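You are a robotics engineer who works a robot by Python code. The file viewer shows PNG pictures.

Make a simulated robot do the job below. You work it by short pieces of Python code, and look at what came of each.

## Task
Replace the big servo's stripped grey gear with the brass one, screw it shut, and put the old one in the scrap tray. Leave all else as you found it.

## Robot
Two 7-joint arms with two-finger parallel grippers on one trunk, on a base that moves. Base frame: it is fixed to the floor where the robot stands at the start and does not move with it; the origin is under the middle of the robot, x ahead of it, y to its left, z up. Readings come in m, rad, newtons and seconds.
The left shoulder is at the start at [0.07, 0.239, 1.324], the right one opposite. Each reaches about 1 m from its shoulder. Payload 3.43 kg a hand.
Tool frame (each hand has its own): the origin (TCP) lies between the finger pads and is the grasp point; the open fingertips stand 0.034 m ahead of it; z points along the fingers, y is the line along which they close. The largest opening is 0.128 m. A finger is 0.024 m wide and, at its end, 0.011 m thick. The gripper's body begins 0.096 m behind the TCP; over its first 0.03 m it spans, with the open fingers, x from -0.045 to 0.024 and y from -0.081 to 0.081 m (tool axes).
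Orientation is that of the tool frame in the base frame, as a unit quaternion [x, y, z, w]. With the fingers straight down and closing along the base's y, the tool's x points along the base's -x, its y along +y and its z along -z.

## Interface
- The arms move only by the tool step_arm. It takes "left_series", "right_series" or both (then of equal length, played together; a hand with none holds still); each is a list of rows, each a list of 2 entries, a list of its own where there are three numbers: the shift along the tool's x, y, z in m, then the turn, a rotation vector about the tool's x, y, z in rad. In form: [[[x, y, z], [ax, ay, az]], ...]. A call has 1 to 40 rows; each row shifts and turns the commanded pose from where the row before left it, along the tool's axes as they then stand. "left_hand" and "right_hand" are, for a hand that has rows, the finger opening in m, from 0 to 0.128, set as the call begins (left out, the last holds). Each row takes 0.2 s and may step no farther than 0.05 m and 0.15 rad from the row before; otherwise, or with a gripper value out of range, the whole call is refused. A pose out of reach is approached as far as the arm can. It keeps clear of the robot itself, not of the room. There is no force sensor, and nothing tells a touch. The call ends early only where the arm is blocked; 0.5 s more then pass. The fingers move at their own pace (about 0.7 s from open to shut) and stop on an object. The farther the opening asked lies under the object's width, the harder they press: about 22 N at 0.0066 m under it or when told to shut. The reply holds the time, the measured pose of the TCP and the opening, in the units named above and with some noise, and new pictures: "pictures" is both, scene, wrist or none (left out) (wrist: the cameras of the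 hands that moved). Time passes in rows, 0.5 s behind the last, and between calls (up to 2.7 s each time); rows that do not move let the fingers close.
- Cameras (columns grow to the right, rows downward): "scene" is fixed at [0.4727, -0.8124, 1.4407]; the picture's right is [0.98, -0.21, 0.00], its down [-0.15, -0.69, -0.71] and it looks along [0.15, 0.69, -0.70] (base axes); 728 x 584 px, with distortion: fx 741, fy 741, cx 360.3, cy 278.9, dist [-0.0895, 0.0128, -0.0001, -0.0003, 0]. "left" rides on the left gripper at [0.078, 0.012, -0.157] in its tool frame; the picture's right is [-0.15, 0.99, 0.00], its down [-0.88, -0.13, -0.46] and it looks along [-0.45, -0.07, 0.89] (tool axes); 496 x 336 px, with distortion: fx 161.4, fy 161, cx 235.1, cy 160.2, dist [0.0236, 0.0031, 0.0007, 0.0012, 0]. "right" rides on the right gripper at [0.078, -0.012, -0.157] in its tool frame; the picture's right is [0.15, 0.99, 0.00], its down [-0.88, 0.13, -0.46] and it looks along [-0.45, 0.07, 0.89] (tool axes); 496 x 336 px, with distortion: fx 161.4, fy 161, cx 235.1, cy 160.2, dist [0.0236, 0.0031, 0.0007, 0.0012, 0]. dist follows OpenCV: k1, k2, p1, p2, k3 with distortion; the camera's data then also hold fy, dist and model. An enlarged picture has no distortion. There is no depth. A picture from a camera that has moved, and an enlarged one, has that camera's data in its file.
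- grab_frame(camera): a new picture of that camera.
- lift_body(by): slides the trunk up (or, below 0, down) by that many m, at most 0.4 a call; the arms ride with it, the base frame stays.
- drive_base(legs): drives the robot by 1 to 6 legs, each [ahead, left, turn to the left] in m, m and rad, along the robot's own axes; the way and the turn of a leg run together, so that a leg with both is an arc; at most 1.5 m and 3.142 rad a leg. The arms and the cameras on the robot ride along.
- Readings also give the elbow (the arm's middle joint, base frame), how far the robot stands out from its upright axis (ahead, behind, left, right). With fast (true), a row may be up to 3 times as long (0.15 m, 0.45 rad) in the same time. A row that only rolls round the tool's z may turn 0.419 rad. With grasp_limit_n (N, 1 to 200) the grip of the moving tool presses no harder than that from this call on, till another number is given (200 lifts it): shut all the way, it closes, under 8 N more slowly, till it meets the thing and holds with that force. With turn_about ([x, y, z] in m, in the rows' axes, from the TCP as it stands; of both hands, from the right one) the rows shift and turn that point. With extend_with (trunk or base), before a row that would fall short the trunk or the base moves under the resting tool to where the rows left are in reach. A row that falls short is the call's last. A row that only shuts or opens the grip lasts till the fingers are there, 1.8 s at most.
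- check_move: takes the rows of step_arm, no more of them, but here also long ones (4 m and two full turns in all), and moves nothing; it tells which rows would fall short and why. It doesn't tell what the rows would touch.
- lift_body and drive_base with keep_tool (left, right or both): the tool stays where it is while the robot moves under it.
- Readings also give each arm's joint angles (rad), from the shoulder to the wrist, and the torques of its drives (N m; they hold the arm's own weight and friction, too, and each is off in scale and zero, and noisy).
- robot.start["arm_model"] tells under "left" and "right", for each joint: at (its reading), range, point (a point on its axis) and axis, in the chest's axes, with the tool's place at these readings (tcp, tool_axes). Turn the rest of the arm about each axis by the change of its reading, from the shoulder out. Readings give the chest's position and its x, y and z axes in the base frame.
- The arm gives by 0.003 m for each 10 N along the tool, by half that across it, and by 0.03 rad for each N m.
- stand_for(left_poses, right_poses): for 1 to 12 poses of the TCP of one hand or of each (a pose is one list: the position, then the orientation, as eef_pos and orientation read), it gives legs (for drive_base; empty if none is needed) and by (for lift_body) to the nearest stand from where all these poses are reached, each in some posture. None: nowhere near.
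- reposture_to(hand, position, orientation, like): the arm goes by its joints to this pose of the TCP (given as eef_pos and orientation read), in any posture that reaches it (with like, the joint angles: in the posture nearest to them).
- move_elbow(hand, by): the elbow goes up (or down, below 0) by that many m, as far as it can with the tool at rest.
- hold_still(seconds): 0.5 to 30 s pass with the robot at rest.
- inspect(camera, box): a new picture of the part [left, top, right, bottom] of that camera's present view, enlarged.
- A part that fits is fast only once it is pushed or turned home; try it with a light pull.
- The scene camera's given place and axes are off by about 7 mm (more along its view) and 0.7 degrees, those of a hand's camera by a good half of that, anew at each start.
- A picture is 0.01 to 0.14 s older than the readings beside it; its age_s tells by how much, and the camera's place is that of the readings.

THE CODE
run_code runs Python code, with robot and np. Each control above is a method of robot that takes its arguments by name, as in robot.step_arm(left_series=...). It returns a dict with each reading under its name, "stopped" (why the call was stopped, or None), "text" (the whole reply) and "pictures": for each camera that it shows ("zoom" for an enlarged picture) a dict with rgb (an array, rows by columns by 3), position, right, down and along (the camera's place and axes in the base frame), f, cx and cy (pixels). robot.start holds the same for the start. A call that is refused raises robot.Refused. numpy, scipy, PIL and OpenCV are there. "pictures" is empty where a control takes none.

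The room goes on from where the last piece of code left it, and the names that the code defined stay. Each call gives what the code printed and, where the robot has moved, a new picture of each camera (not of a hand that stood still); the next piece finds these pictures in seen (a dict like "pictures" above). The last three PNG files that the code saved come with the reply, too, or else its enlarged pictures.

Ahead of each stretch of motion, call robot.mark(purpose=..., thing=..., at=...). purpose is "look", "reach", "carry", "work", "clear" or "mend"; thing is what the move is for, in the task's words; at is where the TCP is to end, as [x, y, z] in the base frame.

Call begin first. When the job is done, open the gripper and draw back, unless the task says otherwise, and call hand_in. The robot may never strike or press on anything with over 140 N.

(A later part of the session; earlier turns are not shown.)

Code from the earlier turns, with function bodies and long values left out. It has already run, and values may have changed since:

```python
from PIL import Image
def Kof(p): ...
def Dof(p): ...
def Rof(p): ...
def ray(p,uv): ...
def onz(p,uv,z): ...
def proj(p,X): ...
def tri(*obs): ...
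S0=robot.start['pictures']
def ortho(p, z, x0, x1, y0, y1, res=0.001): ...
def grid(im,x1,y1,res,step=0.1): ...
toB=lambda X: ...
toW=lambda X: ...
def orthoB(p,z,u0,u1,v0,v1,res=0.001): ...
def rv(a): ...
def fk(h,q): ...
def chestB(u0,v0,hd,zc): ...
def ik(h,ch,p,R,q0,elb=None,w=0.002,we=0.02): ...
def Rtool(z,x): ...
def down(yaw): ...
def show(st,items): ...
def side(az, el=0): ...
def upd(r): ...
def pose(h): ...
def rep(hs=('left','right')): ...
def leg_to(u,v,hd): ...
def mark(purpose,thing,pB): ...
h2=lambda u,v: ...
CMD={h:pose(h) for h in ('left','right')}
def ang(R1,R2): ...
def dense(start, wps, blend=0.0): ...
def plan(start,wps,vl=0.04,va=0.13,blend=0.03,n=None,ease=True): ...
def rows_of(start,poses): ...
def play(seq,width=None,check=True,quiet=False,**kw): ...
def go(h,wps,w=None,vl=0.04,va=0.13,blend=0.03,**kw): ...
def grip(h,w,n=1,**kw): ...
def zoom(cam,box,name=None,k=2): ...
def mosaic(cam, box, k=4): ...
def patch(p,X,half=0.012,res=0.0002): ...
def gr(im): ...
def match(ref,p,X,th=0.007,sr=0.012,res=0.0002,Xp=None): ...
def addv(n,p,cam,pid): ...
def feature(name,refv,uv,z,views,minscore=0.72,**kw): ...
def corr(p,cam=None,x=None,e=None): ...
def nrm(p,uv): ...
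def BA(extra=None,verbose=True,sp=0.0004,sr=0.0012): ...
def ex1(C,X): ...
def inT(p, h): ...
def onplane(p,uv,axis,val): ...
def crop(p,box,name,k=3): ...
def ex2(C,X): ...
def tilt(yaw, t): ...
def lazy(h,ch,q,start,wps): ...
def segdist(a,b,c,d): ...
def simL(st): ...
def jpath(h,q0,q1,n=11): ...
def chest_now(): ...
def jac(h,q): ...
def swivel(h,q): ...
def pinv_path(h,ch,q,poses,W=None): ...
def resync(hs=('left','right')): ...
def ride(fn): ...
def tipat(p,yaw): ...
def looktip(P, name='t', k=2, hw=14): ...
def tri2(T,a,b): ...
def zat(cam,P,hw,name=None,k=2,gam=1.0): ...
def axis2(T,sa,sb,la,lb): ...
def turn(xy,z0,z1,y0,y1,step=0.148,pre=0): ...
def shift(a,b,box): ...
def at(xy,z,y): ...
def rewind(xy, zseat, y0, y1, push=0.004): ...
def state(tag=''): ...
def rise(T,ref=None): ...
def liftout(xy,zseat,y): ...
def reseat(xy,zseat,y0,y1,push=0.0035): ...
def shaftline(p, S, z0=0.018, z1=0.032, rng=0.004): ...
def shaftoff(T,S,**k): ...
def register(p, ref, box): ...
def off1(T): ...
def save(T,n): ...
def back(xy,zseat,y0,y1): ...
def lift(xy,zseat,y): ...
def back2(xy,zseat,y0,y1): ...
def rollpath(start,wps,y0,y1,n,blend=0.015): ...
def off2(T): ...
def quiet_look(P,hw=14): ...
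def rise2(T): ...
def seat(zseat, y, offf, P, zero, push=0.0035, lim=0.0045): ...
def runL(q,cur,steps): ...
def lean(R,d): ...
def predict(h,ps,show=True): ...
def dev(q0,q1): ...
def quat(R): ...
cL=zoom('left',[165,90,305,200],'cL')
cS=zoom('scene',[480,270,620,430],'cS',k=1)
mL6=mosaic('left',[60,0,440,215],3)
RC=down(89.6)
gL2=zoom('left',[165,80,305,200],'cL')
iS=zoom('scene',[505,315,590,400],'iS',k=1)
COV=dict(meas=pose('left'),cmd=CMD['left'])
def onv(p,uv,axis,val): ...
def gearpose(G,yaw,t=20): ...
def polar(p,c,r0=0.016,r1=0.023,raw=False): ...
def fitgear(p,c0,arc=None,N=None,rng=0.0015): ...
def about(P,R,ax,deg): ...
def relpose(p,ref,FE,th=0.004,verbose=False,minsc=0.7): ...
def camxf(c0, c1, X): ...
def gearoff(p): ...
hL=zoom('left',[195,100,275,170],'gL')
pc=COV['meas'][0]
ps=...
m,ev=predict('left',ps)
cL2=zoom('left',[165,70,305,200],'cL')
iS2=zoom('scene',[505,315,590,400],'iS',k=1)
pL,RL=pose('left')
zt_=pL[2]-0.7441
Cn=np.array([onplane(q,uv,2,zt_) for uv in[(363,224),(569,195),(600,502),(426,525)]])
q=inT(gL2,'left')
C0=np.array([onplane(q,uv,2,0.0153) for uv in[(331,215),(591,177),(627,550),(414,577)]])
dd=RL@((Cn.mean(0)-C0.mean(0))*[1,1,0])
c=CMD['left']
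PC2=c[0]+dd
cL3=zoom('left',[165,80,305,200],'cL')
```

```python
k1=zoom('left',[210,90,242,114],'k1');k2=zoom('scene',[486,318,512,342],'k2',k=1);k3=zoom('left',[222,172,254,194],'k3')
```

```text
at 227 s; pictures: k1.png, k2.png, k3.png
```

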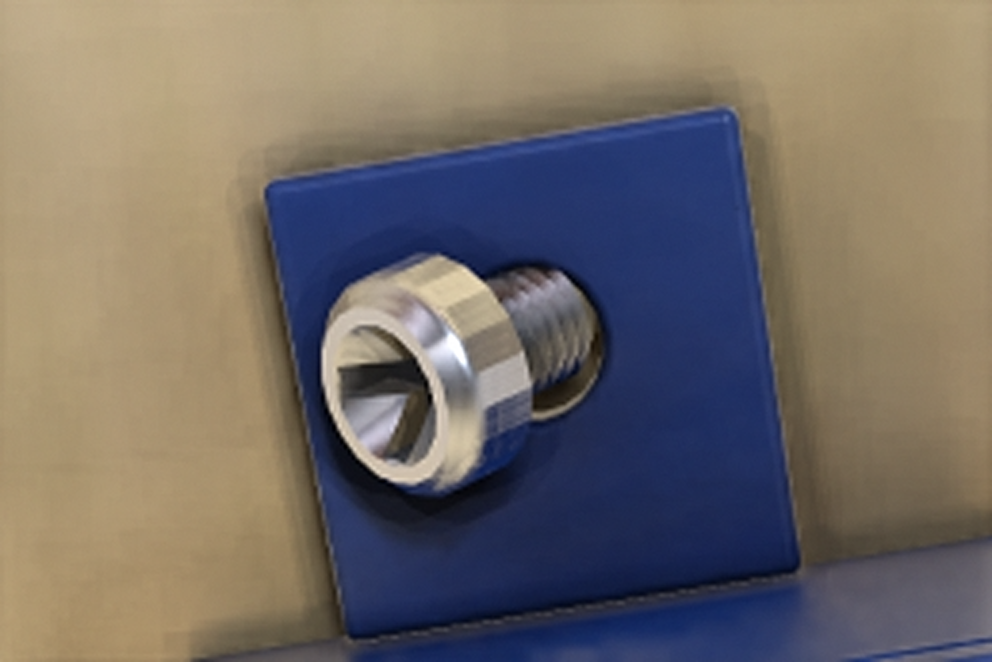

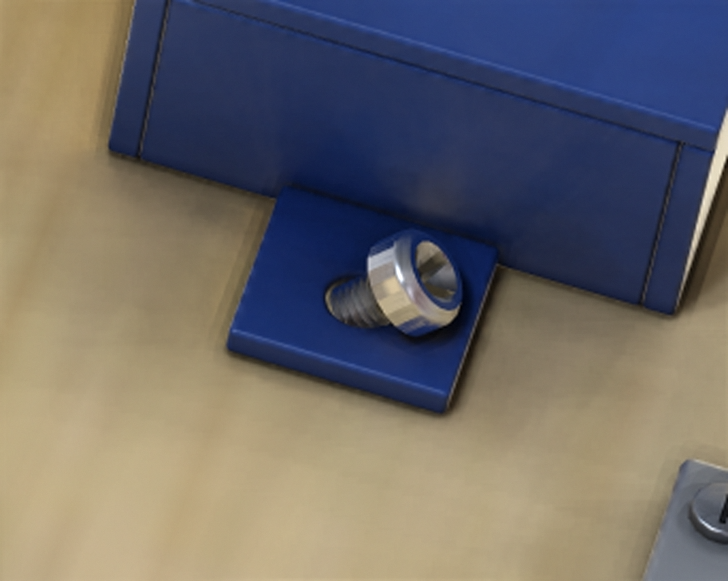

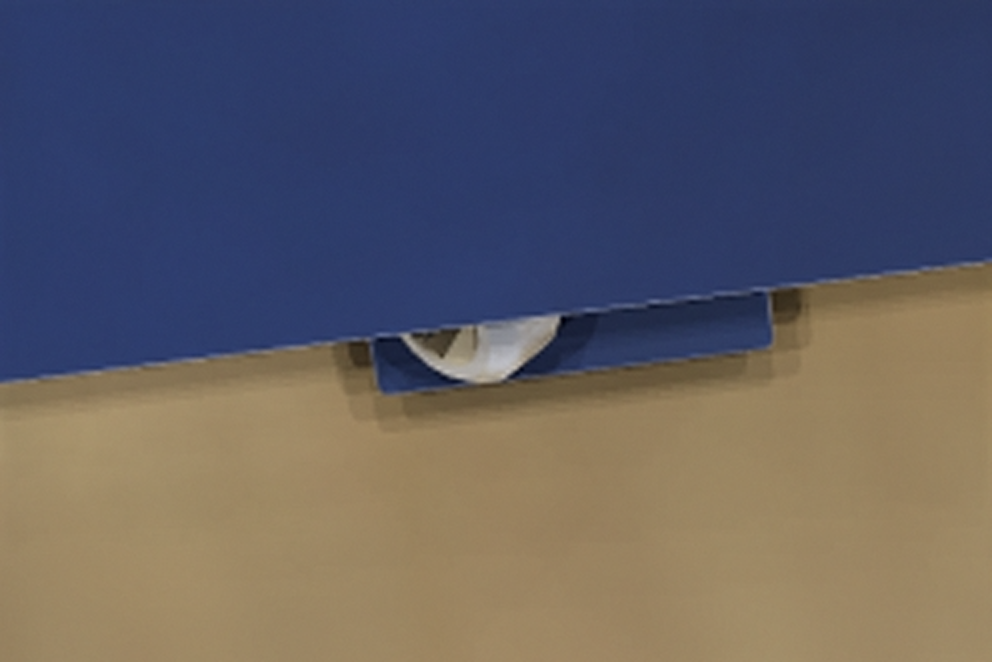

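```python
c=CMD['left'];PC2=c[0].copy()
mark('mend','cover screws',PC2+[0,0,0.012])
play({'left':[(PC2+[0,0,z],RC) for z in(0.001,0.0025,0.004,0.0055,0.0065)]})
def lookscrews():
    k1=zoom('left',[210,90,242,114],'k1');k3=zoom('left',[222,172,254,194],'k3')
    p,R=pose('left');c_=proj(corr(S0['scene'],'scene'),toW(p+R@[0.055,0,0.035]));k2=zoom('scene',[c_[0]-14,c_[1]-12,c_[0]+14,c_[1]+12],'k2',k=1)
lookscrews()
```

```text
left rows 5 err mm [-1.  -0.8  0. ] rot [0.0027 0.0008 0.0024]
t 228.1 stopped None
left p [0.7888 0.305  0.7662] z [-0.001  0.003 -1.   ] x [-0.005 -1.    -0.003] w 0.0511 elb [0.448 0.287 0.982] 
   q [0.086, 0.169, 0.047, 1.63, 0.166, -1.723, 1.524] tau [15.73, 5.92, 2.38, 8.35, 0.1, -0.04, 0.01]
at 228 s; pictures: scene, left, k1.png, k3.png, k2.png
```

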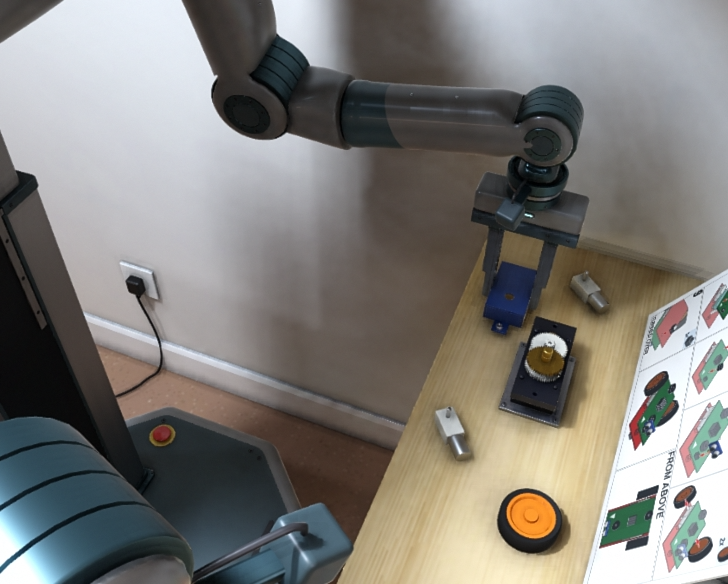

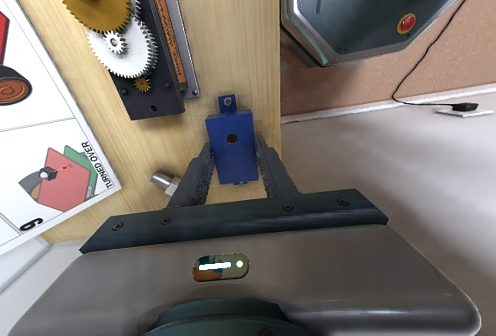

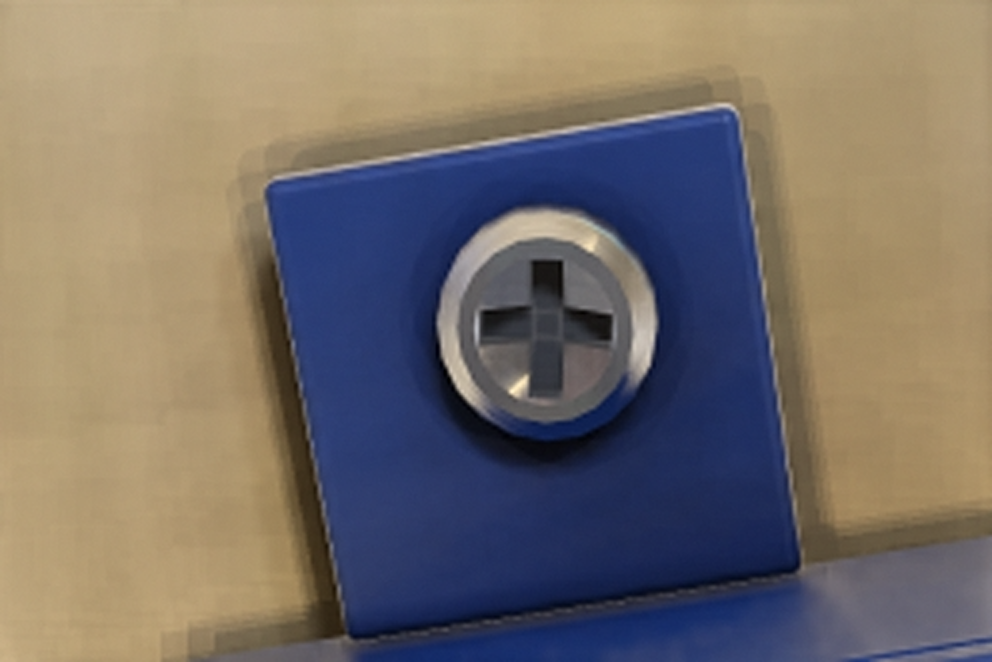

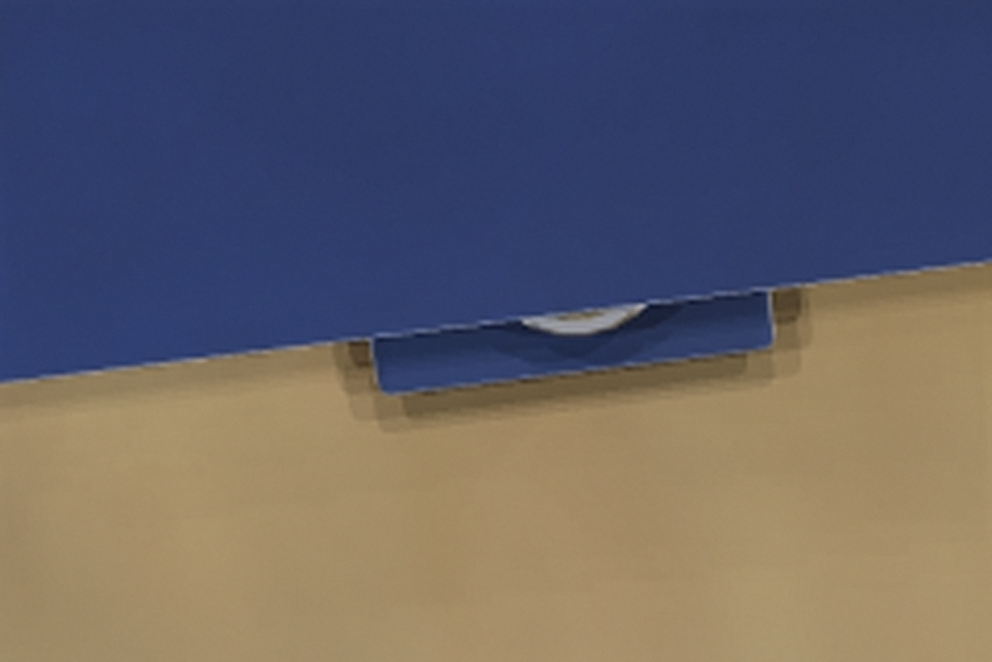

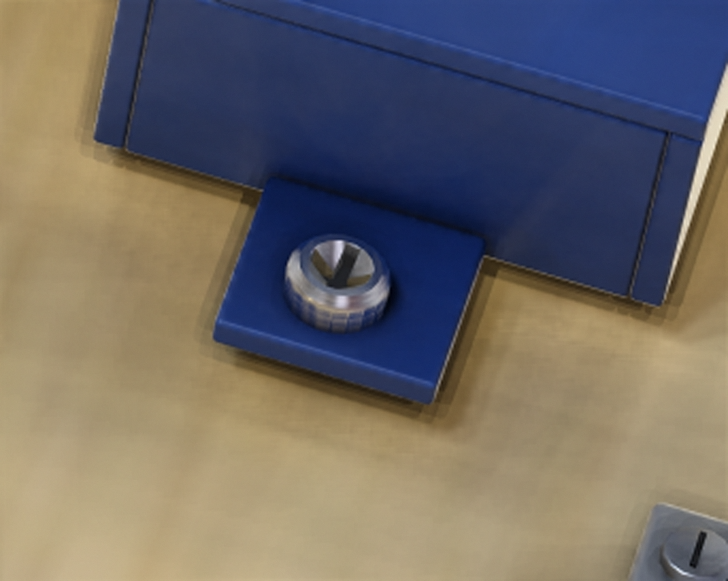

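```python
c=CMD['left'];HOV=np.array([0.8545,0.1868,0.853])
ps=plan(c,[(np.array([0.788,0.303,0.85]),lean(RC,3)),(np.array([0.835,0.215,0.858]),lean(RC,2)),(HOV,RC)],blend=0.025,vl=0.022)
m,ev=predict('left',ps);print([p.round(3) for p,R in ps])
mark('carry','servo cover',[0.853,0.1868,0.809])
if m>0.03 and ev<0.375: play({'left':ps})
wL=zoom('left',[165,60,305,200],'cL');wS=zoom('scene',[480,270,620,430],'cS',k=1)
```

```text
left end [ 0.28  0.02 -0.1   1.66  0.05 -1.94  1.67] sw 3 margins [1.24 0.42 2.47 0.67 2.68 0.07 1.34] elbow v max 0.29 end [0.53 0.22 1.  ]
[array([0.79 , 0.305, 0.777]), array([0.789, 0.305, 0.798]), array([0.789, 0.304, 0.819]), array([0.79 , 0.301, 0.839]), array([0.797, 0.286, 0.851]), array([0.807, 0.268, 0.853]), array([0.817, 0.249, 0.855]), array([0.827, 0.231, 0.856]), array([0.837, 0.213, 0.856]), array([0.849, 0.195, 0.855]), array([0.854, 0.187, 0.853])]
left rows 11 err mm [ 0.5  1.8 -0.3] rot [0.0027 0.0008 0.0024]
t 230.7 stopped None
left p [0.855  0.1886 0.8527] z [-0.001  0.003 -1.   ] x [-0.005 -1.    -0.003] w 0.0511 elb [0.527 0.219 0.998] 
   q [0.272, 0.016, -0.089, 1.676, 0.042, -1.944, 1.656] tau [19.92, -0.28, 1.27, 8.24, 0.17, 0.05, 0.0]
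at 231 s; pictures: scene, left, cL.png, cS.png
```

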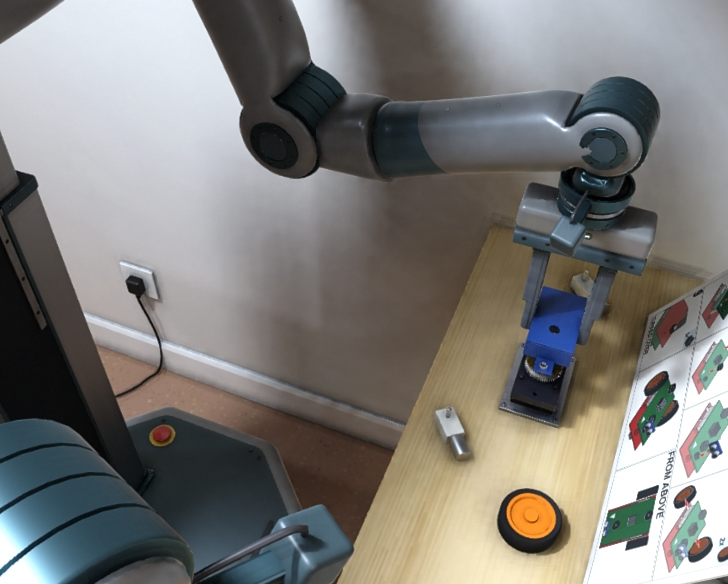

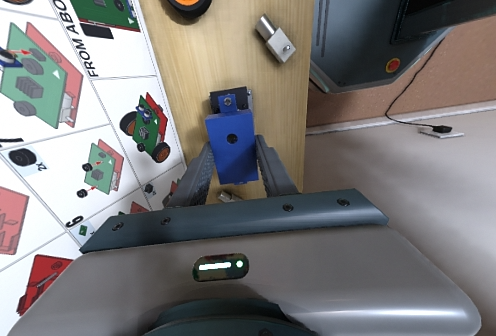

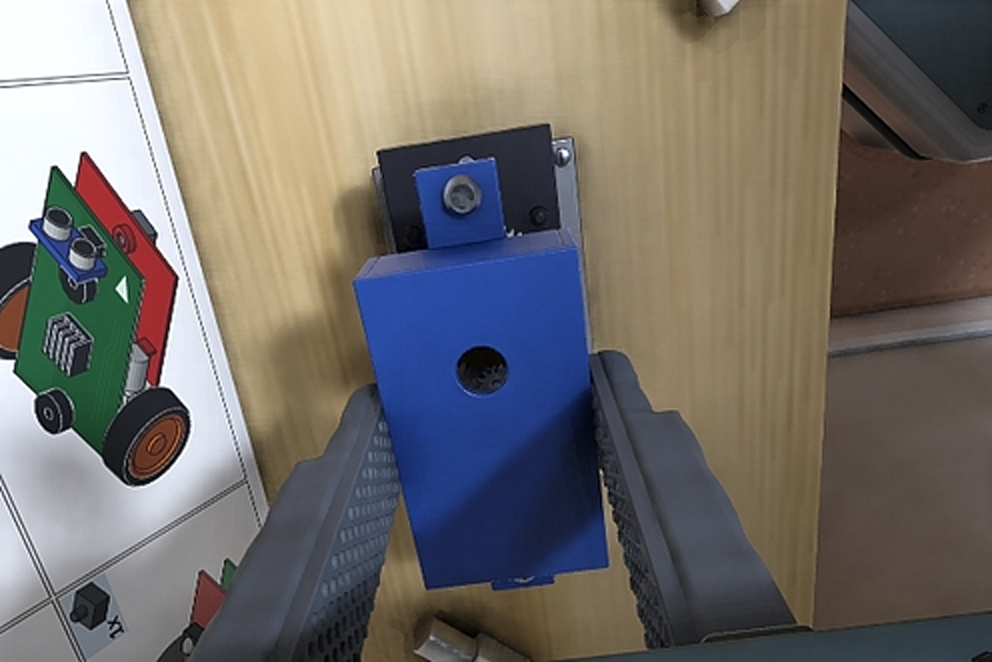

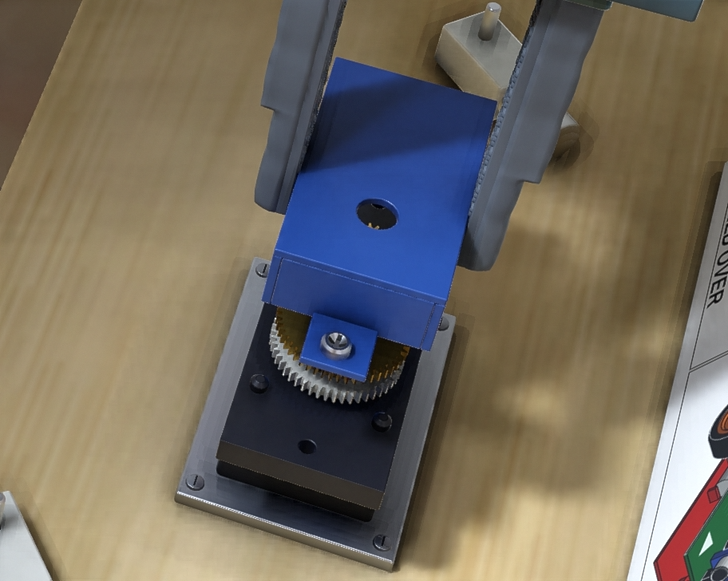

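```python
mL6['cam']='left';REFC=corr(mL6)
FC=[toB(onz(REFC,uv,z)) for uv,z in [((439,272),0.7688),((553,256),0.7688),((561,274),0.7255),((682,137),0.7535),((705,143),0.741),((667,184),0.741),((654,77),0.741),((613,123),0.741),((607,39),0.735)]]
seatC=np.array([toB(onz(corr(cL),uv,0.7938)) for uv in[(337,136),(582,103),(618,470),(411,493)]])
q=inT(cL3,'left');CT=np.array([onplane(q,uv,2,0.0155) for uv in[(331,217),(591,178),(627,551),(414,577)]]);print(CT.mean(0))
def coveroff():
    m=mosaic('left',[140,0,340,200],3);c=relpose(m,REFC,FC,th=0.005,verbose=True,minsc=0.6)
    qq=inT(m,'left');X=np.array([c['position']+Rof(c)@Rof(qq).T@(x-qq['position']) for x in CT]);X=toB(X);D=X-seatC
    yaw=np.degrees((D[2,0]+D[3,0]-D[0,0]-D[1,0])/2/0.0876)*-1
    print('  cover offset mm',(D.mean(0)*1000).round(2),'yaw',yaw.round(2),'dz corners',(D[:,2]*1000).round(1));return D.mean(0),yaw
d,yw=coveroff()
s0=np.array([onv(cS,uv,2,0.7938) for uv in[(247,347),(414,396),(465,200),(310,156)]]);s1=np.array([onv(wS,uv,2,0.7938+d[2]) for uv in[(275,250),(447,300),(496,100),(337,58)]]);print(((s1-s0)*1000).round(1))
```

```text
[0.0009 0.0007 0.0155]
  n 9 corr [-0.9  0.7 -0.3  1.   0.3  0. ] res px 0.8
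  cover offset mm [ 0.47  2.15 43.22] yaw 0.05 dz corners [43.  43.1 43.4 43.4]
[[ 0.9  3.4 43.2]
 [ 0.6  2.9 43.2]
 [-0.1  4.4 43.2]
 [ 0.5  3.8 43.2]]
at 231 s; pictures: 547_zoom.png, 548_zoom.png, 549_zoom.png
```

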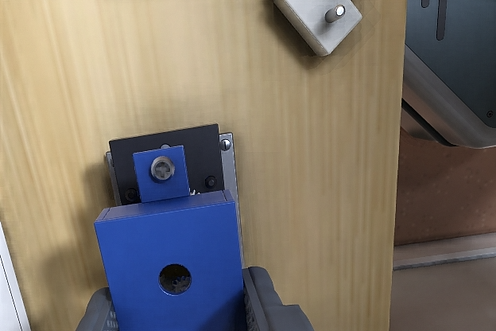

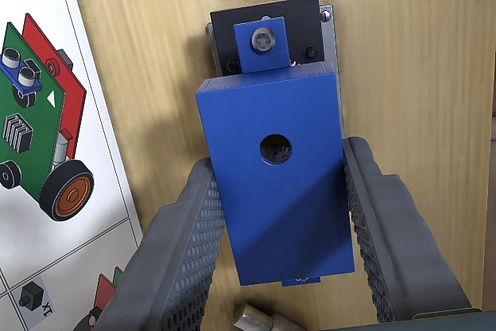

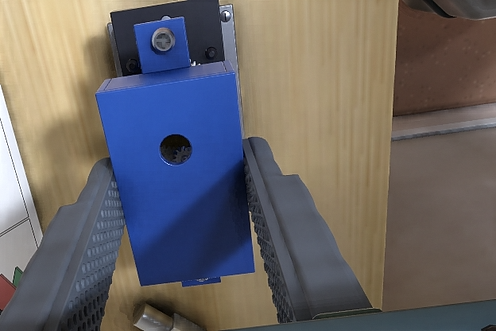

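```python
c=CMD['left'];P_=c[0]+[-0.0005,-0.0023,0]
play({'left':[(c[0]+(P_-c[0])*f+[0,0,-z],RC) for f,z in((0.6,0.004),(1,0.010),(1,0.017),(1,0.022))]},quiet=True)
d,yw=coveroff();rep(('left',))
wL=zoom('left',[165,80,305,200],'cL');wS=zoom('scene',[480,270,620,430],'cS',k=1)
```

```text
n 9 corr [-0.4  1.3  0.2  0.  -0.   0.9] res px 0.7
  cover offset mm [ 0.17 -0.61 21.86] yaw 0.1 dz corners [21.9 21.9 21.9 21.9]
t 231.9 stopped None
left p [0.8542 0.1854 0.831 ] z [ 0.  0. -1.] x [-0.005 -1.     0.   ] w 0.0511 elb [0.519 0.216 0.996] 
   q [0.258, 0.01, -0.091, 1.628, 0.035, -1.881, 1.656] tau [18.89, 0.48, 1.14, 8.25, 0.16, 0.02, 0.03]
at 232 s; pictures: scene, left, cL.png, cS.png
```

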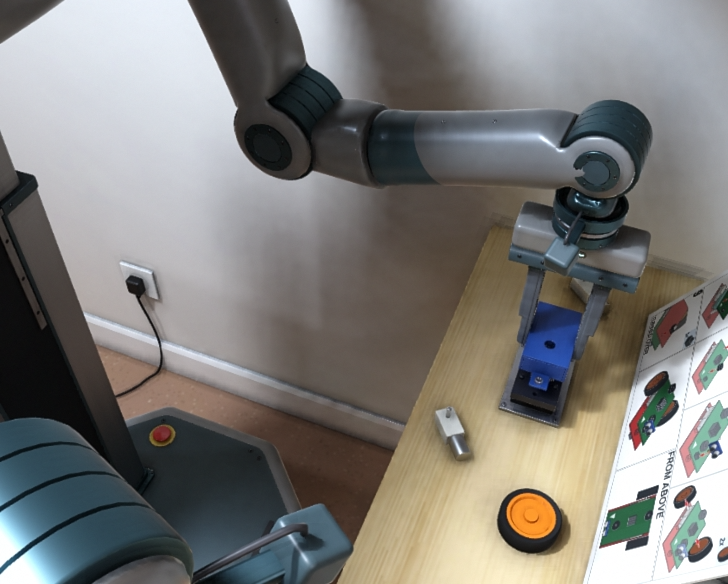

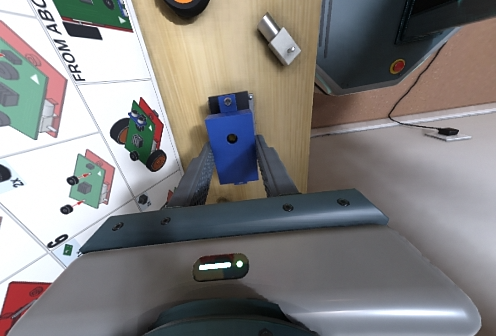

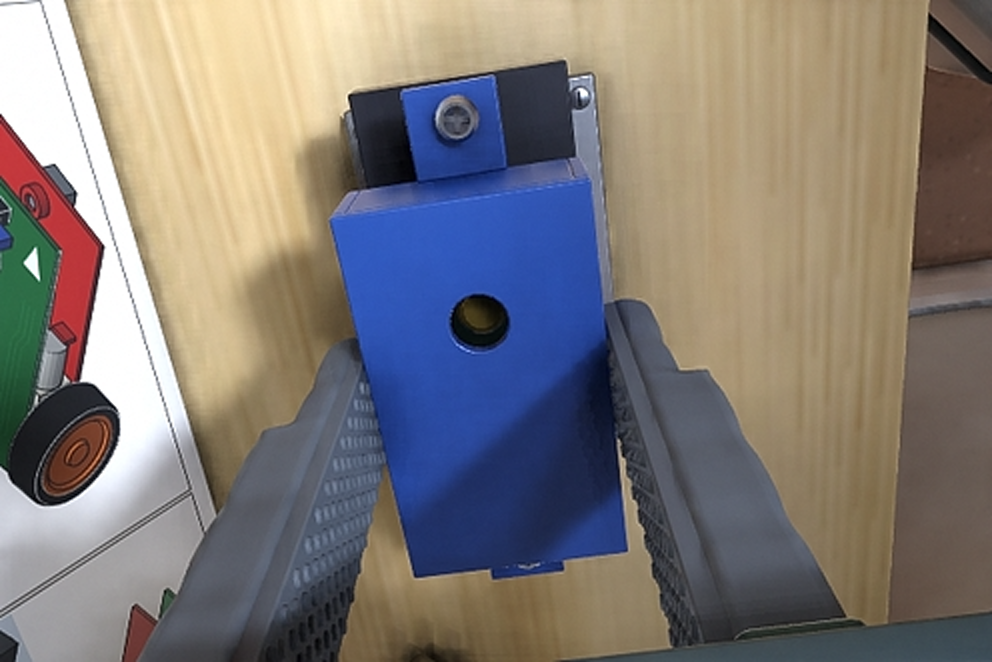

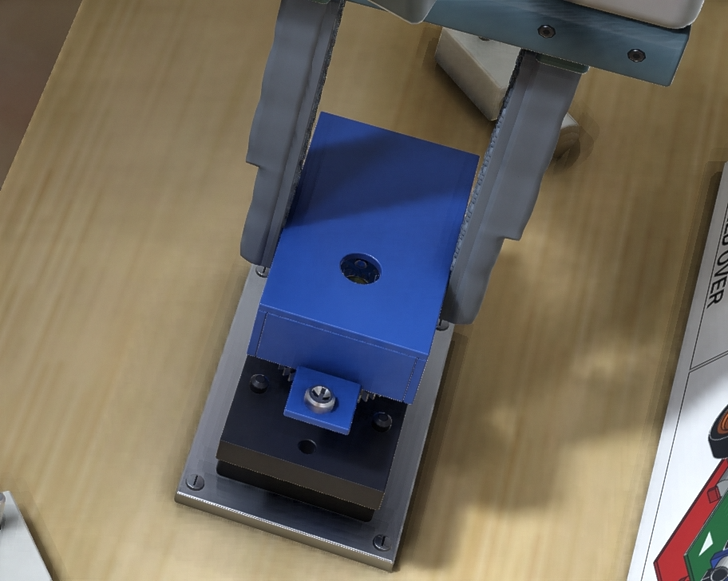

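```python
c=CMD['left'];P_=c[0]+[-0.0001,0.0006,0]
play({'left':[(P_+[0,0,-z],RC) for z in(0.002,0.005,0.008,0.011,0.014,0.016)]},quiet=True)
d,yw=coveroff();rep(('left',))
wL=zoom('left',[165,80,305,200],'cL');wS=zoom('scene',[495,300,595,420],'cS',k=1)
```

```text
n 9 corr [-1.4  1.1 -0.2  0.3  0.8  1.4] res px 1.4
  cover offset mm [-0.29 -2.14  4.8 ] yaw 0.13 dz corners [4.8 4.8 4.8 4.8]
t 233.6 stopped None
left p [0.8549 0.1841 0.8143] z [ 0.  0. -1.] x [-0.005 -1.     0.   ] w 0.0511 elb [0.52  0.213 0.994] 
   q [0.251, 0.009, -0.089, 1.588, 0.033, -1.836, 1.653] tau [18.87, -0.72, 0.56, 8.97, 0.12, -0.14, 0.12]
at 234 s; pictures: scene, left, cL.png, cS.png
```

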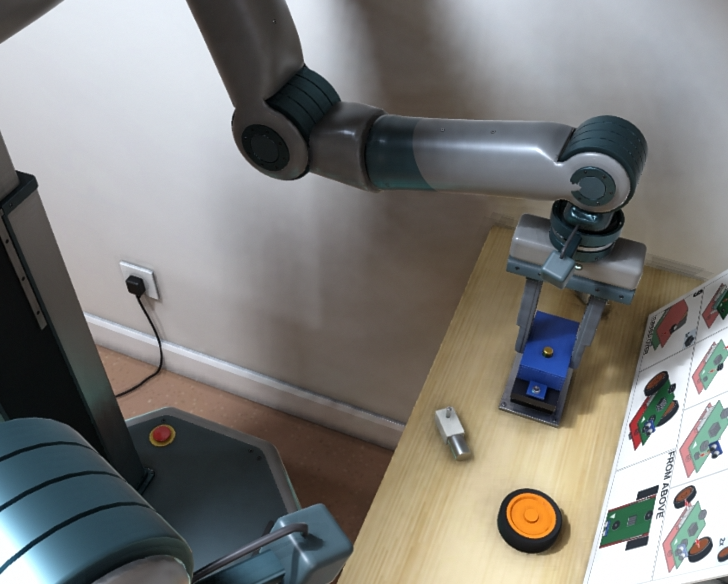

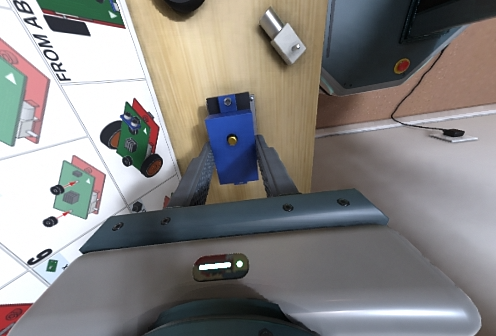

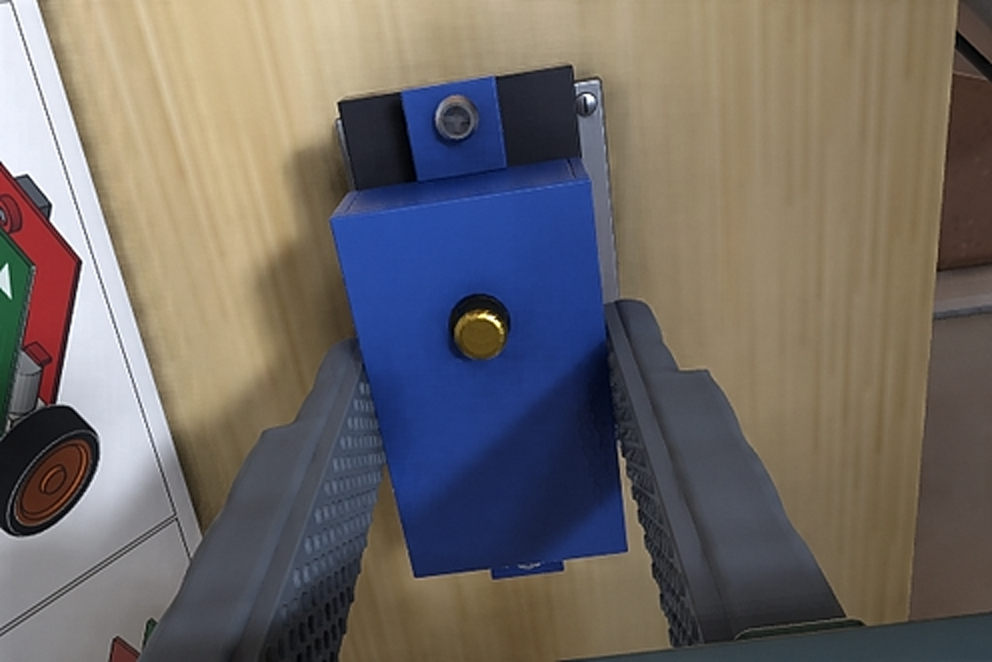

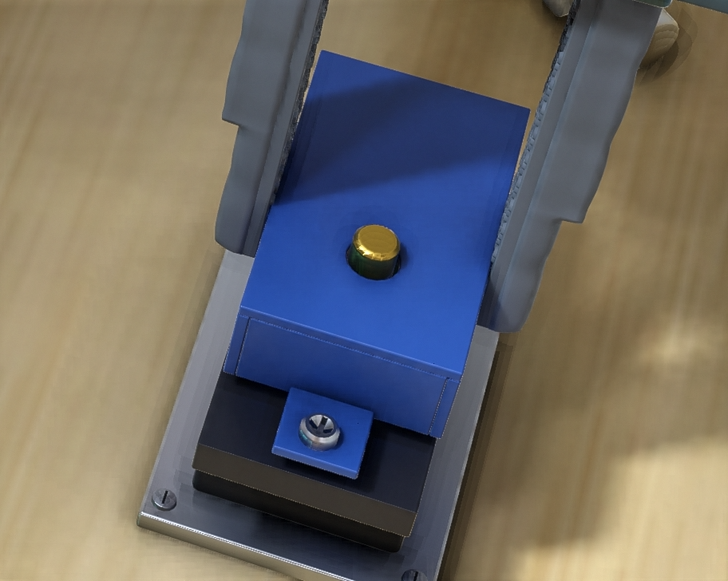

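```python
s1=np.array([onv(wS,uv,2,0.7938+d[2]) for uv in[(240,310),(463,375),(530,109),(323,51)]]);print(((s1-s0)*1000).round(1))
t1_=zoom('left',[200,86,254,122],'k1');t2_=zoom('scene',[515,368,560,412],'k2',k=1)
q=corr(t1_)
print(toB(onz(q,(0,0),0.7688)))
Image.fromarray(np.concatenate([orthoB(corr(cL),0.7705,0.822,0.885,0.115,0.15,0.00008),orthoB(corr(t1_),0.7705,0.822,0.885,0.115,0.15,0.00008)],1)).save('o.png')
```

```text
[[ 0.9 -0.8  4.8]
 [ 0.7 -0.8  4.8]
 [ 0.2  0.4  4.8]
 [ 0.4  0.2  4.8]]
[0.8835 0.1077 0.7688]
at 234 s; pictures: k1.png, k2.png, o.png
```

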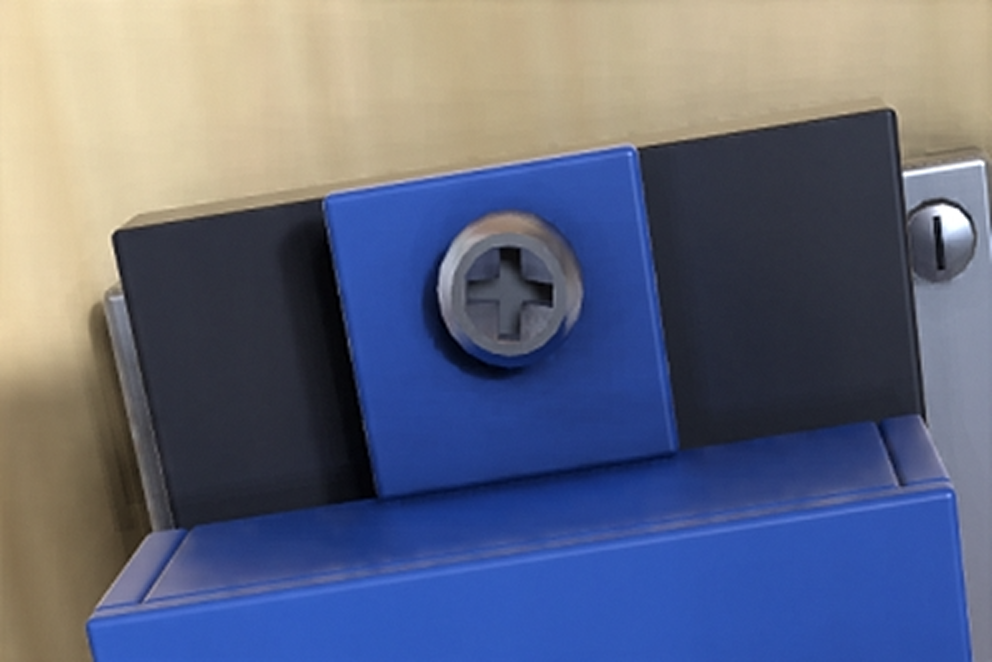

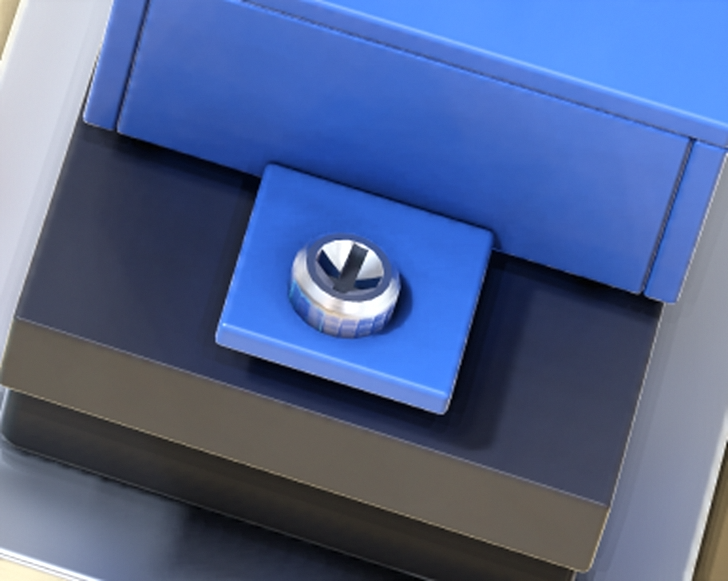

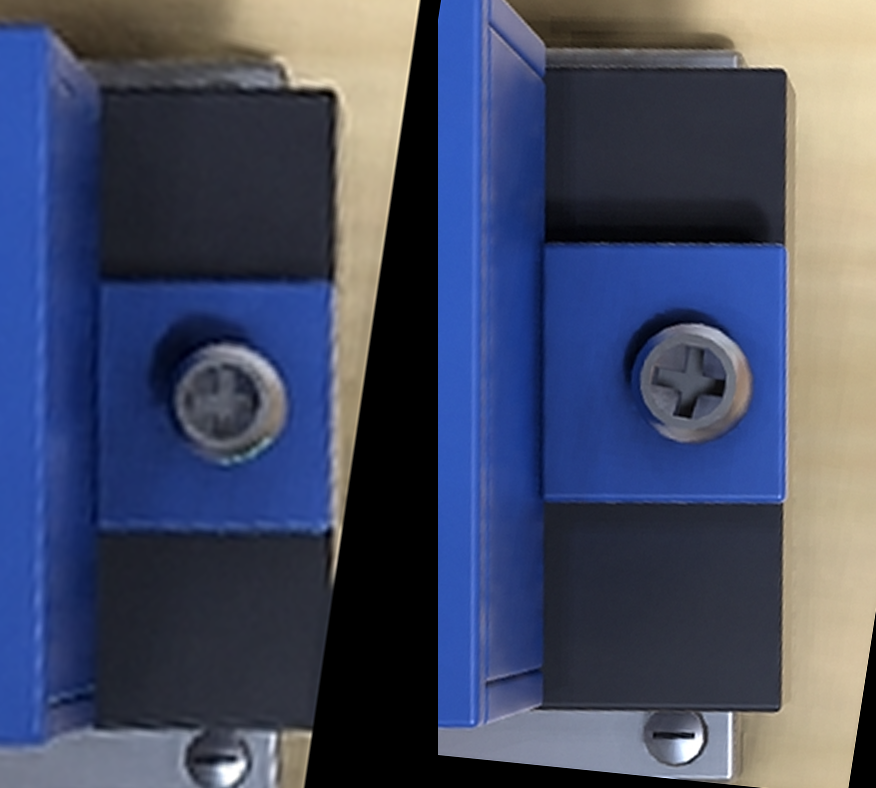

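```python
import inspect as _i
rep()
```

```text
t 233.6 stopped None
left p [0.8549 0.1841 0.8143] z [ 0.  0. -1.] x [-0.005 -1.     0.   ] w 0.0511 elb [0.52  0.213 0.994] 
   q [0.251, 0.009, -0.089, 1.588, 0.033, -1.836, 1.653] tau [18.87, -0.72, 0.56, 8.97, 0.12, -0.14, 0.12]
right p [ 0.732  -0.3595  1.0053] z [-0.004 -0.001 -1.   ] x [ 0.75   0.661 -0.004] w 0.029 elb [ 0.593 -0.638  1.374] 
   q [1.504, 1.126, -2.019, 2.272, 1.203, -1.211, -2.635] tau [15.87, 2.38, 8.04, 1.06, -0.1, 0.14, -0.02]
at 234 s; pictures: none, as the robot has not moved
```

```python
a=zat('scene',np.array([0.8535,0.187,0.775]),55,'a')
b=zoom('left',[140,0,340,200],'b',k=2)
print(CMD['left'][0],pose('left')[0], seatC)
print(coveroff())
```

```text
[0.8539 0.1851 0.815 ] [0.8549 0.1841 0.8143] [[0.8781 0.1423 0.7938]
 [0.827  0.1431 0.7938]
 [0.8275 0.2306 0.7938]
 [0.879  0.2298 0.7938]]
  n 9 corr [-1.4  1.1 -0.2  0.2  0.8  1.4] res px 1.4
  cover offset mm [-0.29 -2.14  4.79] yaw 0.13 dz corners [4.8 4.8 4.8 4.8]
(array([-0.0003, -0.0021,  0.0048]), np.float64(0.12840107107589638))
at 234 s; pictures: a.png, b.png
```

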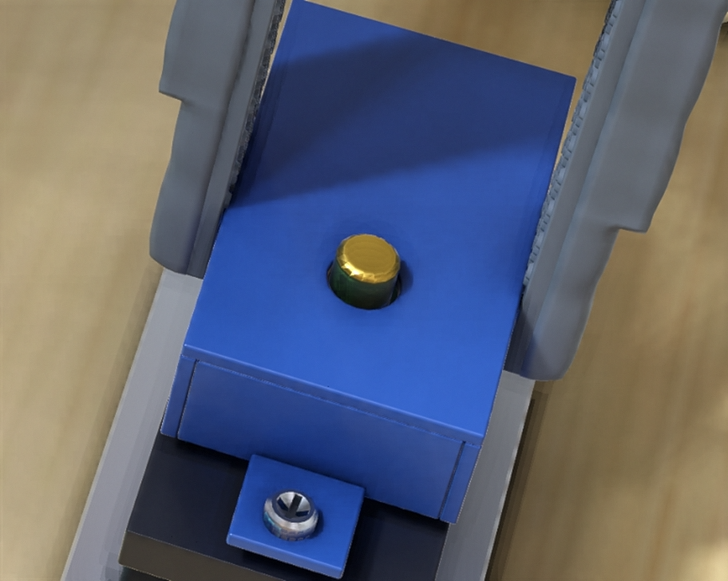

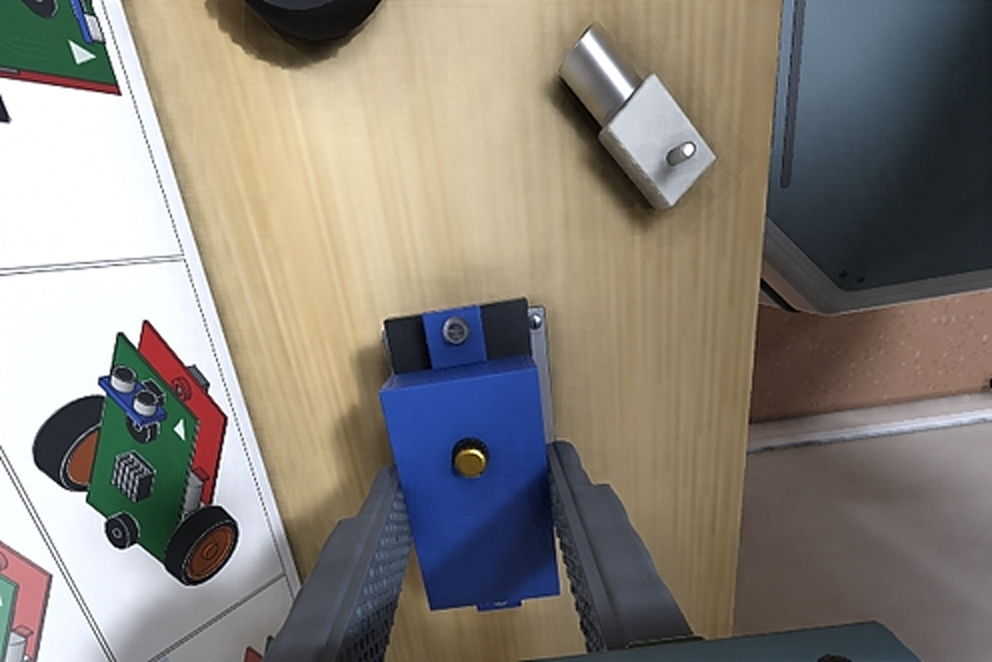

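```python
b=zoom('left',[244,122,274,152],None,k=2); print(b['rgb'].shape)
c=proj(corr(robot.grab_frame(camera='left')['pictures']['left'],'left'),toW(np.array([0.8535,0.165,0.80])));print(c)
b=zoom('left',[212,124,256,154],'b',k=2)
a=zat('scene',np.array([0.8535,0.165,0.80]),12,'a')
```

```text
(662, 992, 3)
[232.7674 137.2342]
at 234 s; pictures: b.png, a.png
```

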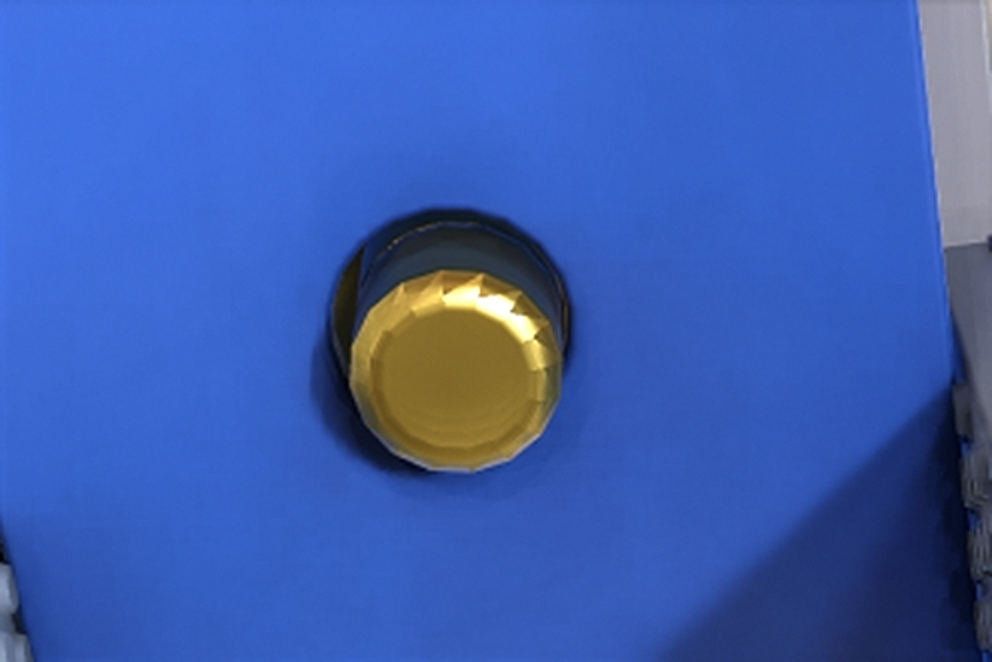

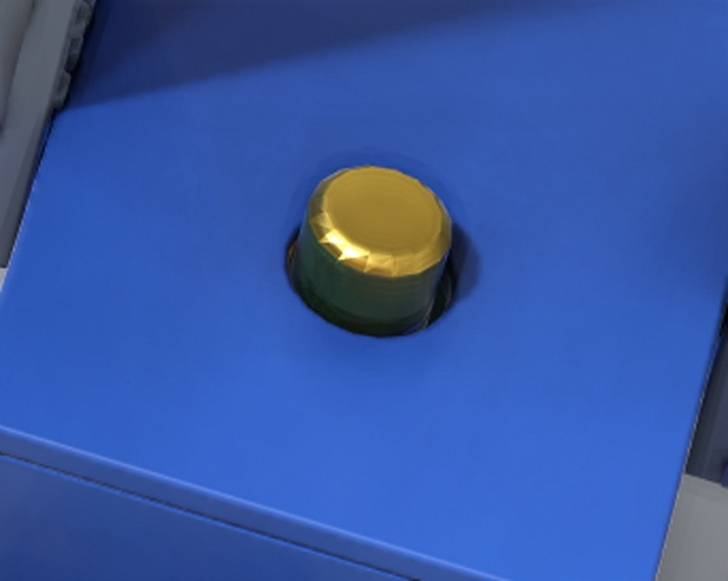

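```python
def circ(pts):
    A=np.c_[2*pts[:,:2],np.ones(len(pts))];s=np.linalg.lstsq(A,(pts[:,:2]**2).sum(1),rcond=None)[0];return s[:2],np.sqrt(s[2]+s[0]**2+s[1]**2)
def onp(p,cam,px,z):
    q=corr(p,cam) if cam=='scene' else p
    out=[]
    for x,y in px:
        d=np.array(q['along'])+np.array(q['right'])*(x-q['cx'])/q['f']+np.array(q['down'])*(y-q['cy'])/q['f']
        o=np.array(q['position']);out.append(toB(o+d*(z-o[2])/d[2]))
    return np.array(out)
hL=onp(b,'left',[(328,320),(335,275),(362,236),(403,214),(450,207),(497,214),(538,240),(566,280),(574,325),(568,362),(336,365)],0.7988)
sL=onp(b,'left',[(350,372),(358,330),(385,295),(440,270),(485,272),(525,293),(553,330),(562,375),(548,420),(520,452),(470,471),(420,467),(375,435)],0.805)
print(circ(hL),circ(sL),(circ(hL)[0]-circ(sL)[0])*1000)
hS=onp(a,'scene',[(286,262),(292,290),(315,317),(347,333),(385,337),(420,329),(445,310),(454,283),(450,258),(294,238)],0.7988)
sS=onp(a,'scene',[(307,220),(316,190),(340,171),(375,166),(410,175),(440,198),(452,228),(445,255),(420,273),(385,278),(345,270),(317,247)],0.8053)
print(circ(hS),circ(sS),(circ(hS)[0]-circ(sS)[0])*1000)
```

```text
(array([0.8555, 0.1672]), np.float64(0.006351206631146725)) (array([0.8552, 0.1676]), np.float64(0.005320361139729115)) [ 0.3479 -0.336 ]
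(array([0.8539, 0.1679]), np.float64(0.006420399345868883)) (array([0.8536, 0.1674]), np.float64(0.005578558554119613)) [0.3512 0.5209]
at 234 s; pictures: none, as the robot has not moved
```

```python
p0,R0=CMD['left']
d=np.array([-0.0004,0.0004,0])
mark('carry','cover',pose('left')[0]+d+[0,0,-0.005])
ps=[(p0+d+[0,0,-z],R0) for z in (0.0005,0.0012,0.002,0.0028,0.0036,0.0044,0.0052,0.0058)]
play({'left':ps})
a=zat('scene',np.array([0.8535,0.16,0.775]),40,'a')
b=zoom('left',[180,70,300,200],'b',k=2)
coveroff()
```

```text
left rows 8 err mm [-1.3 -0.2  0.5] rot [-0.0009 -0.0018 -0.0021]
t 235.6 stopped None
left p [0.8522 0.1853 0.8097] z [ 0.002 -0.001 -1.   ] x [-0.009 -1.     0.001] w 0.0516 elb [0.517 0.215 0.994] 
   q [0.246, 0.01, -0.087, 1.581, 0.035, -1.819, 1.649] tau [17.94, 0.37, 1.01, 7.62, -0.3, -0.29, 0.1]
  n 8 corr [-0.5  1.6 -0.2 -0.7 -0.  -0.6] res px 1.0
  cover offset mm [-1.76 -0.67  0.16] yaw -0.24 dz corners [0.3 0.2 0.  0.1]
at 236 s; pictures: scene, left, a.png, b.png
```

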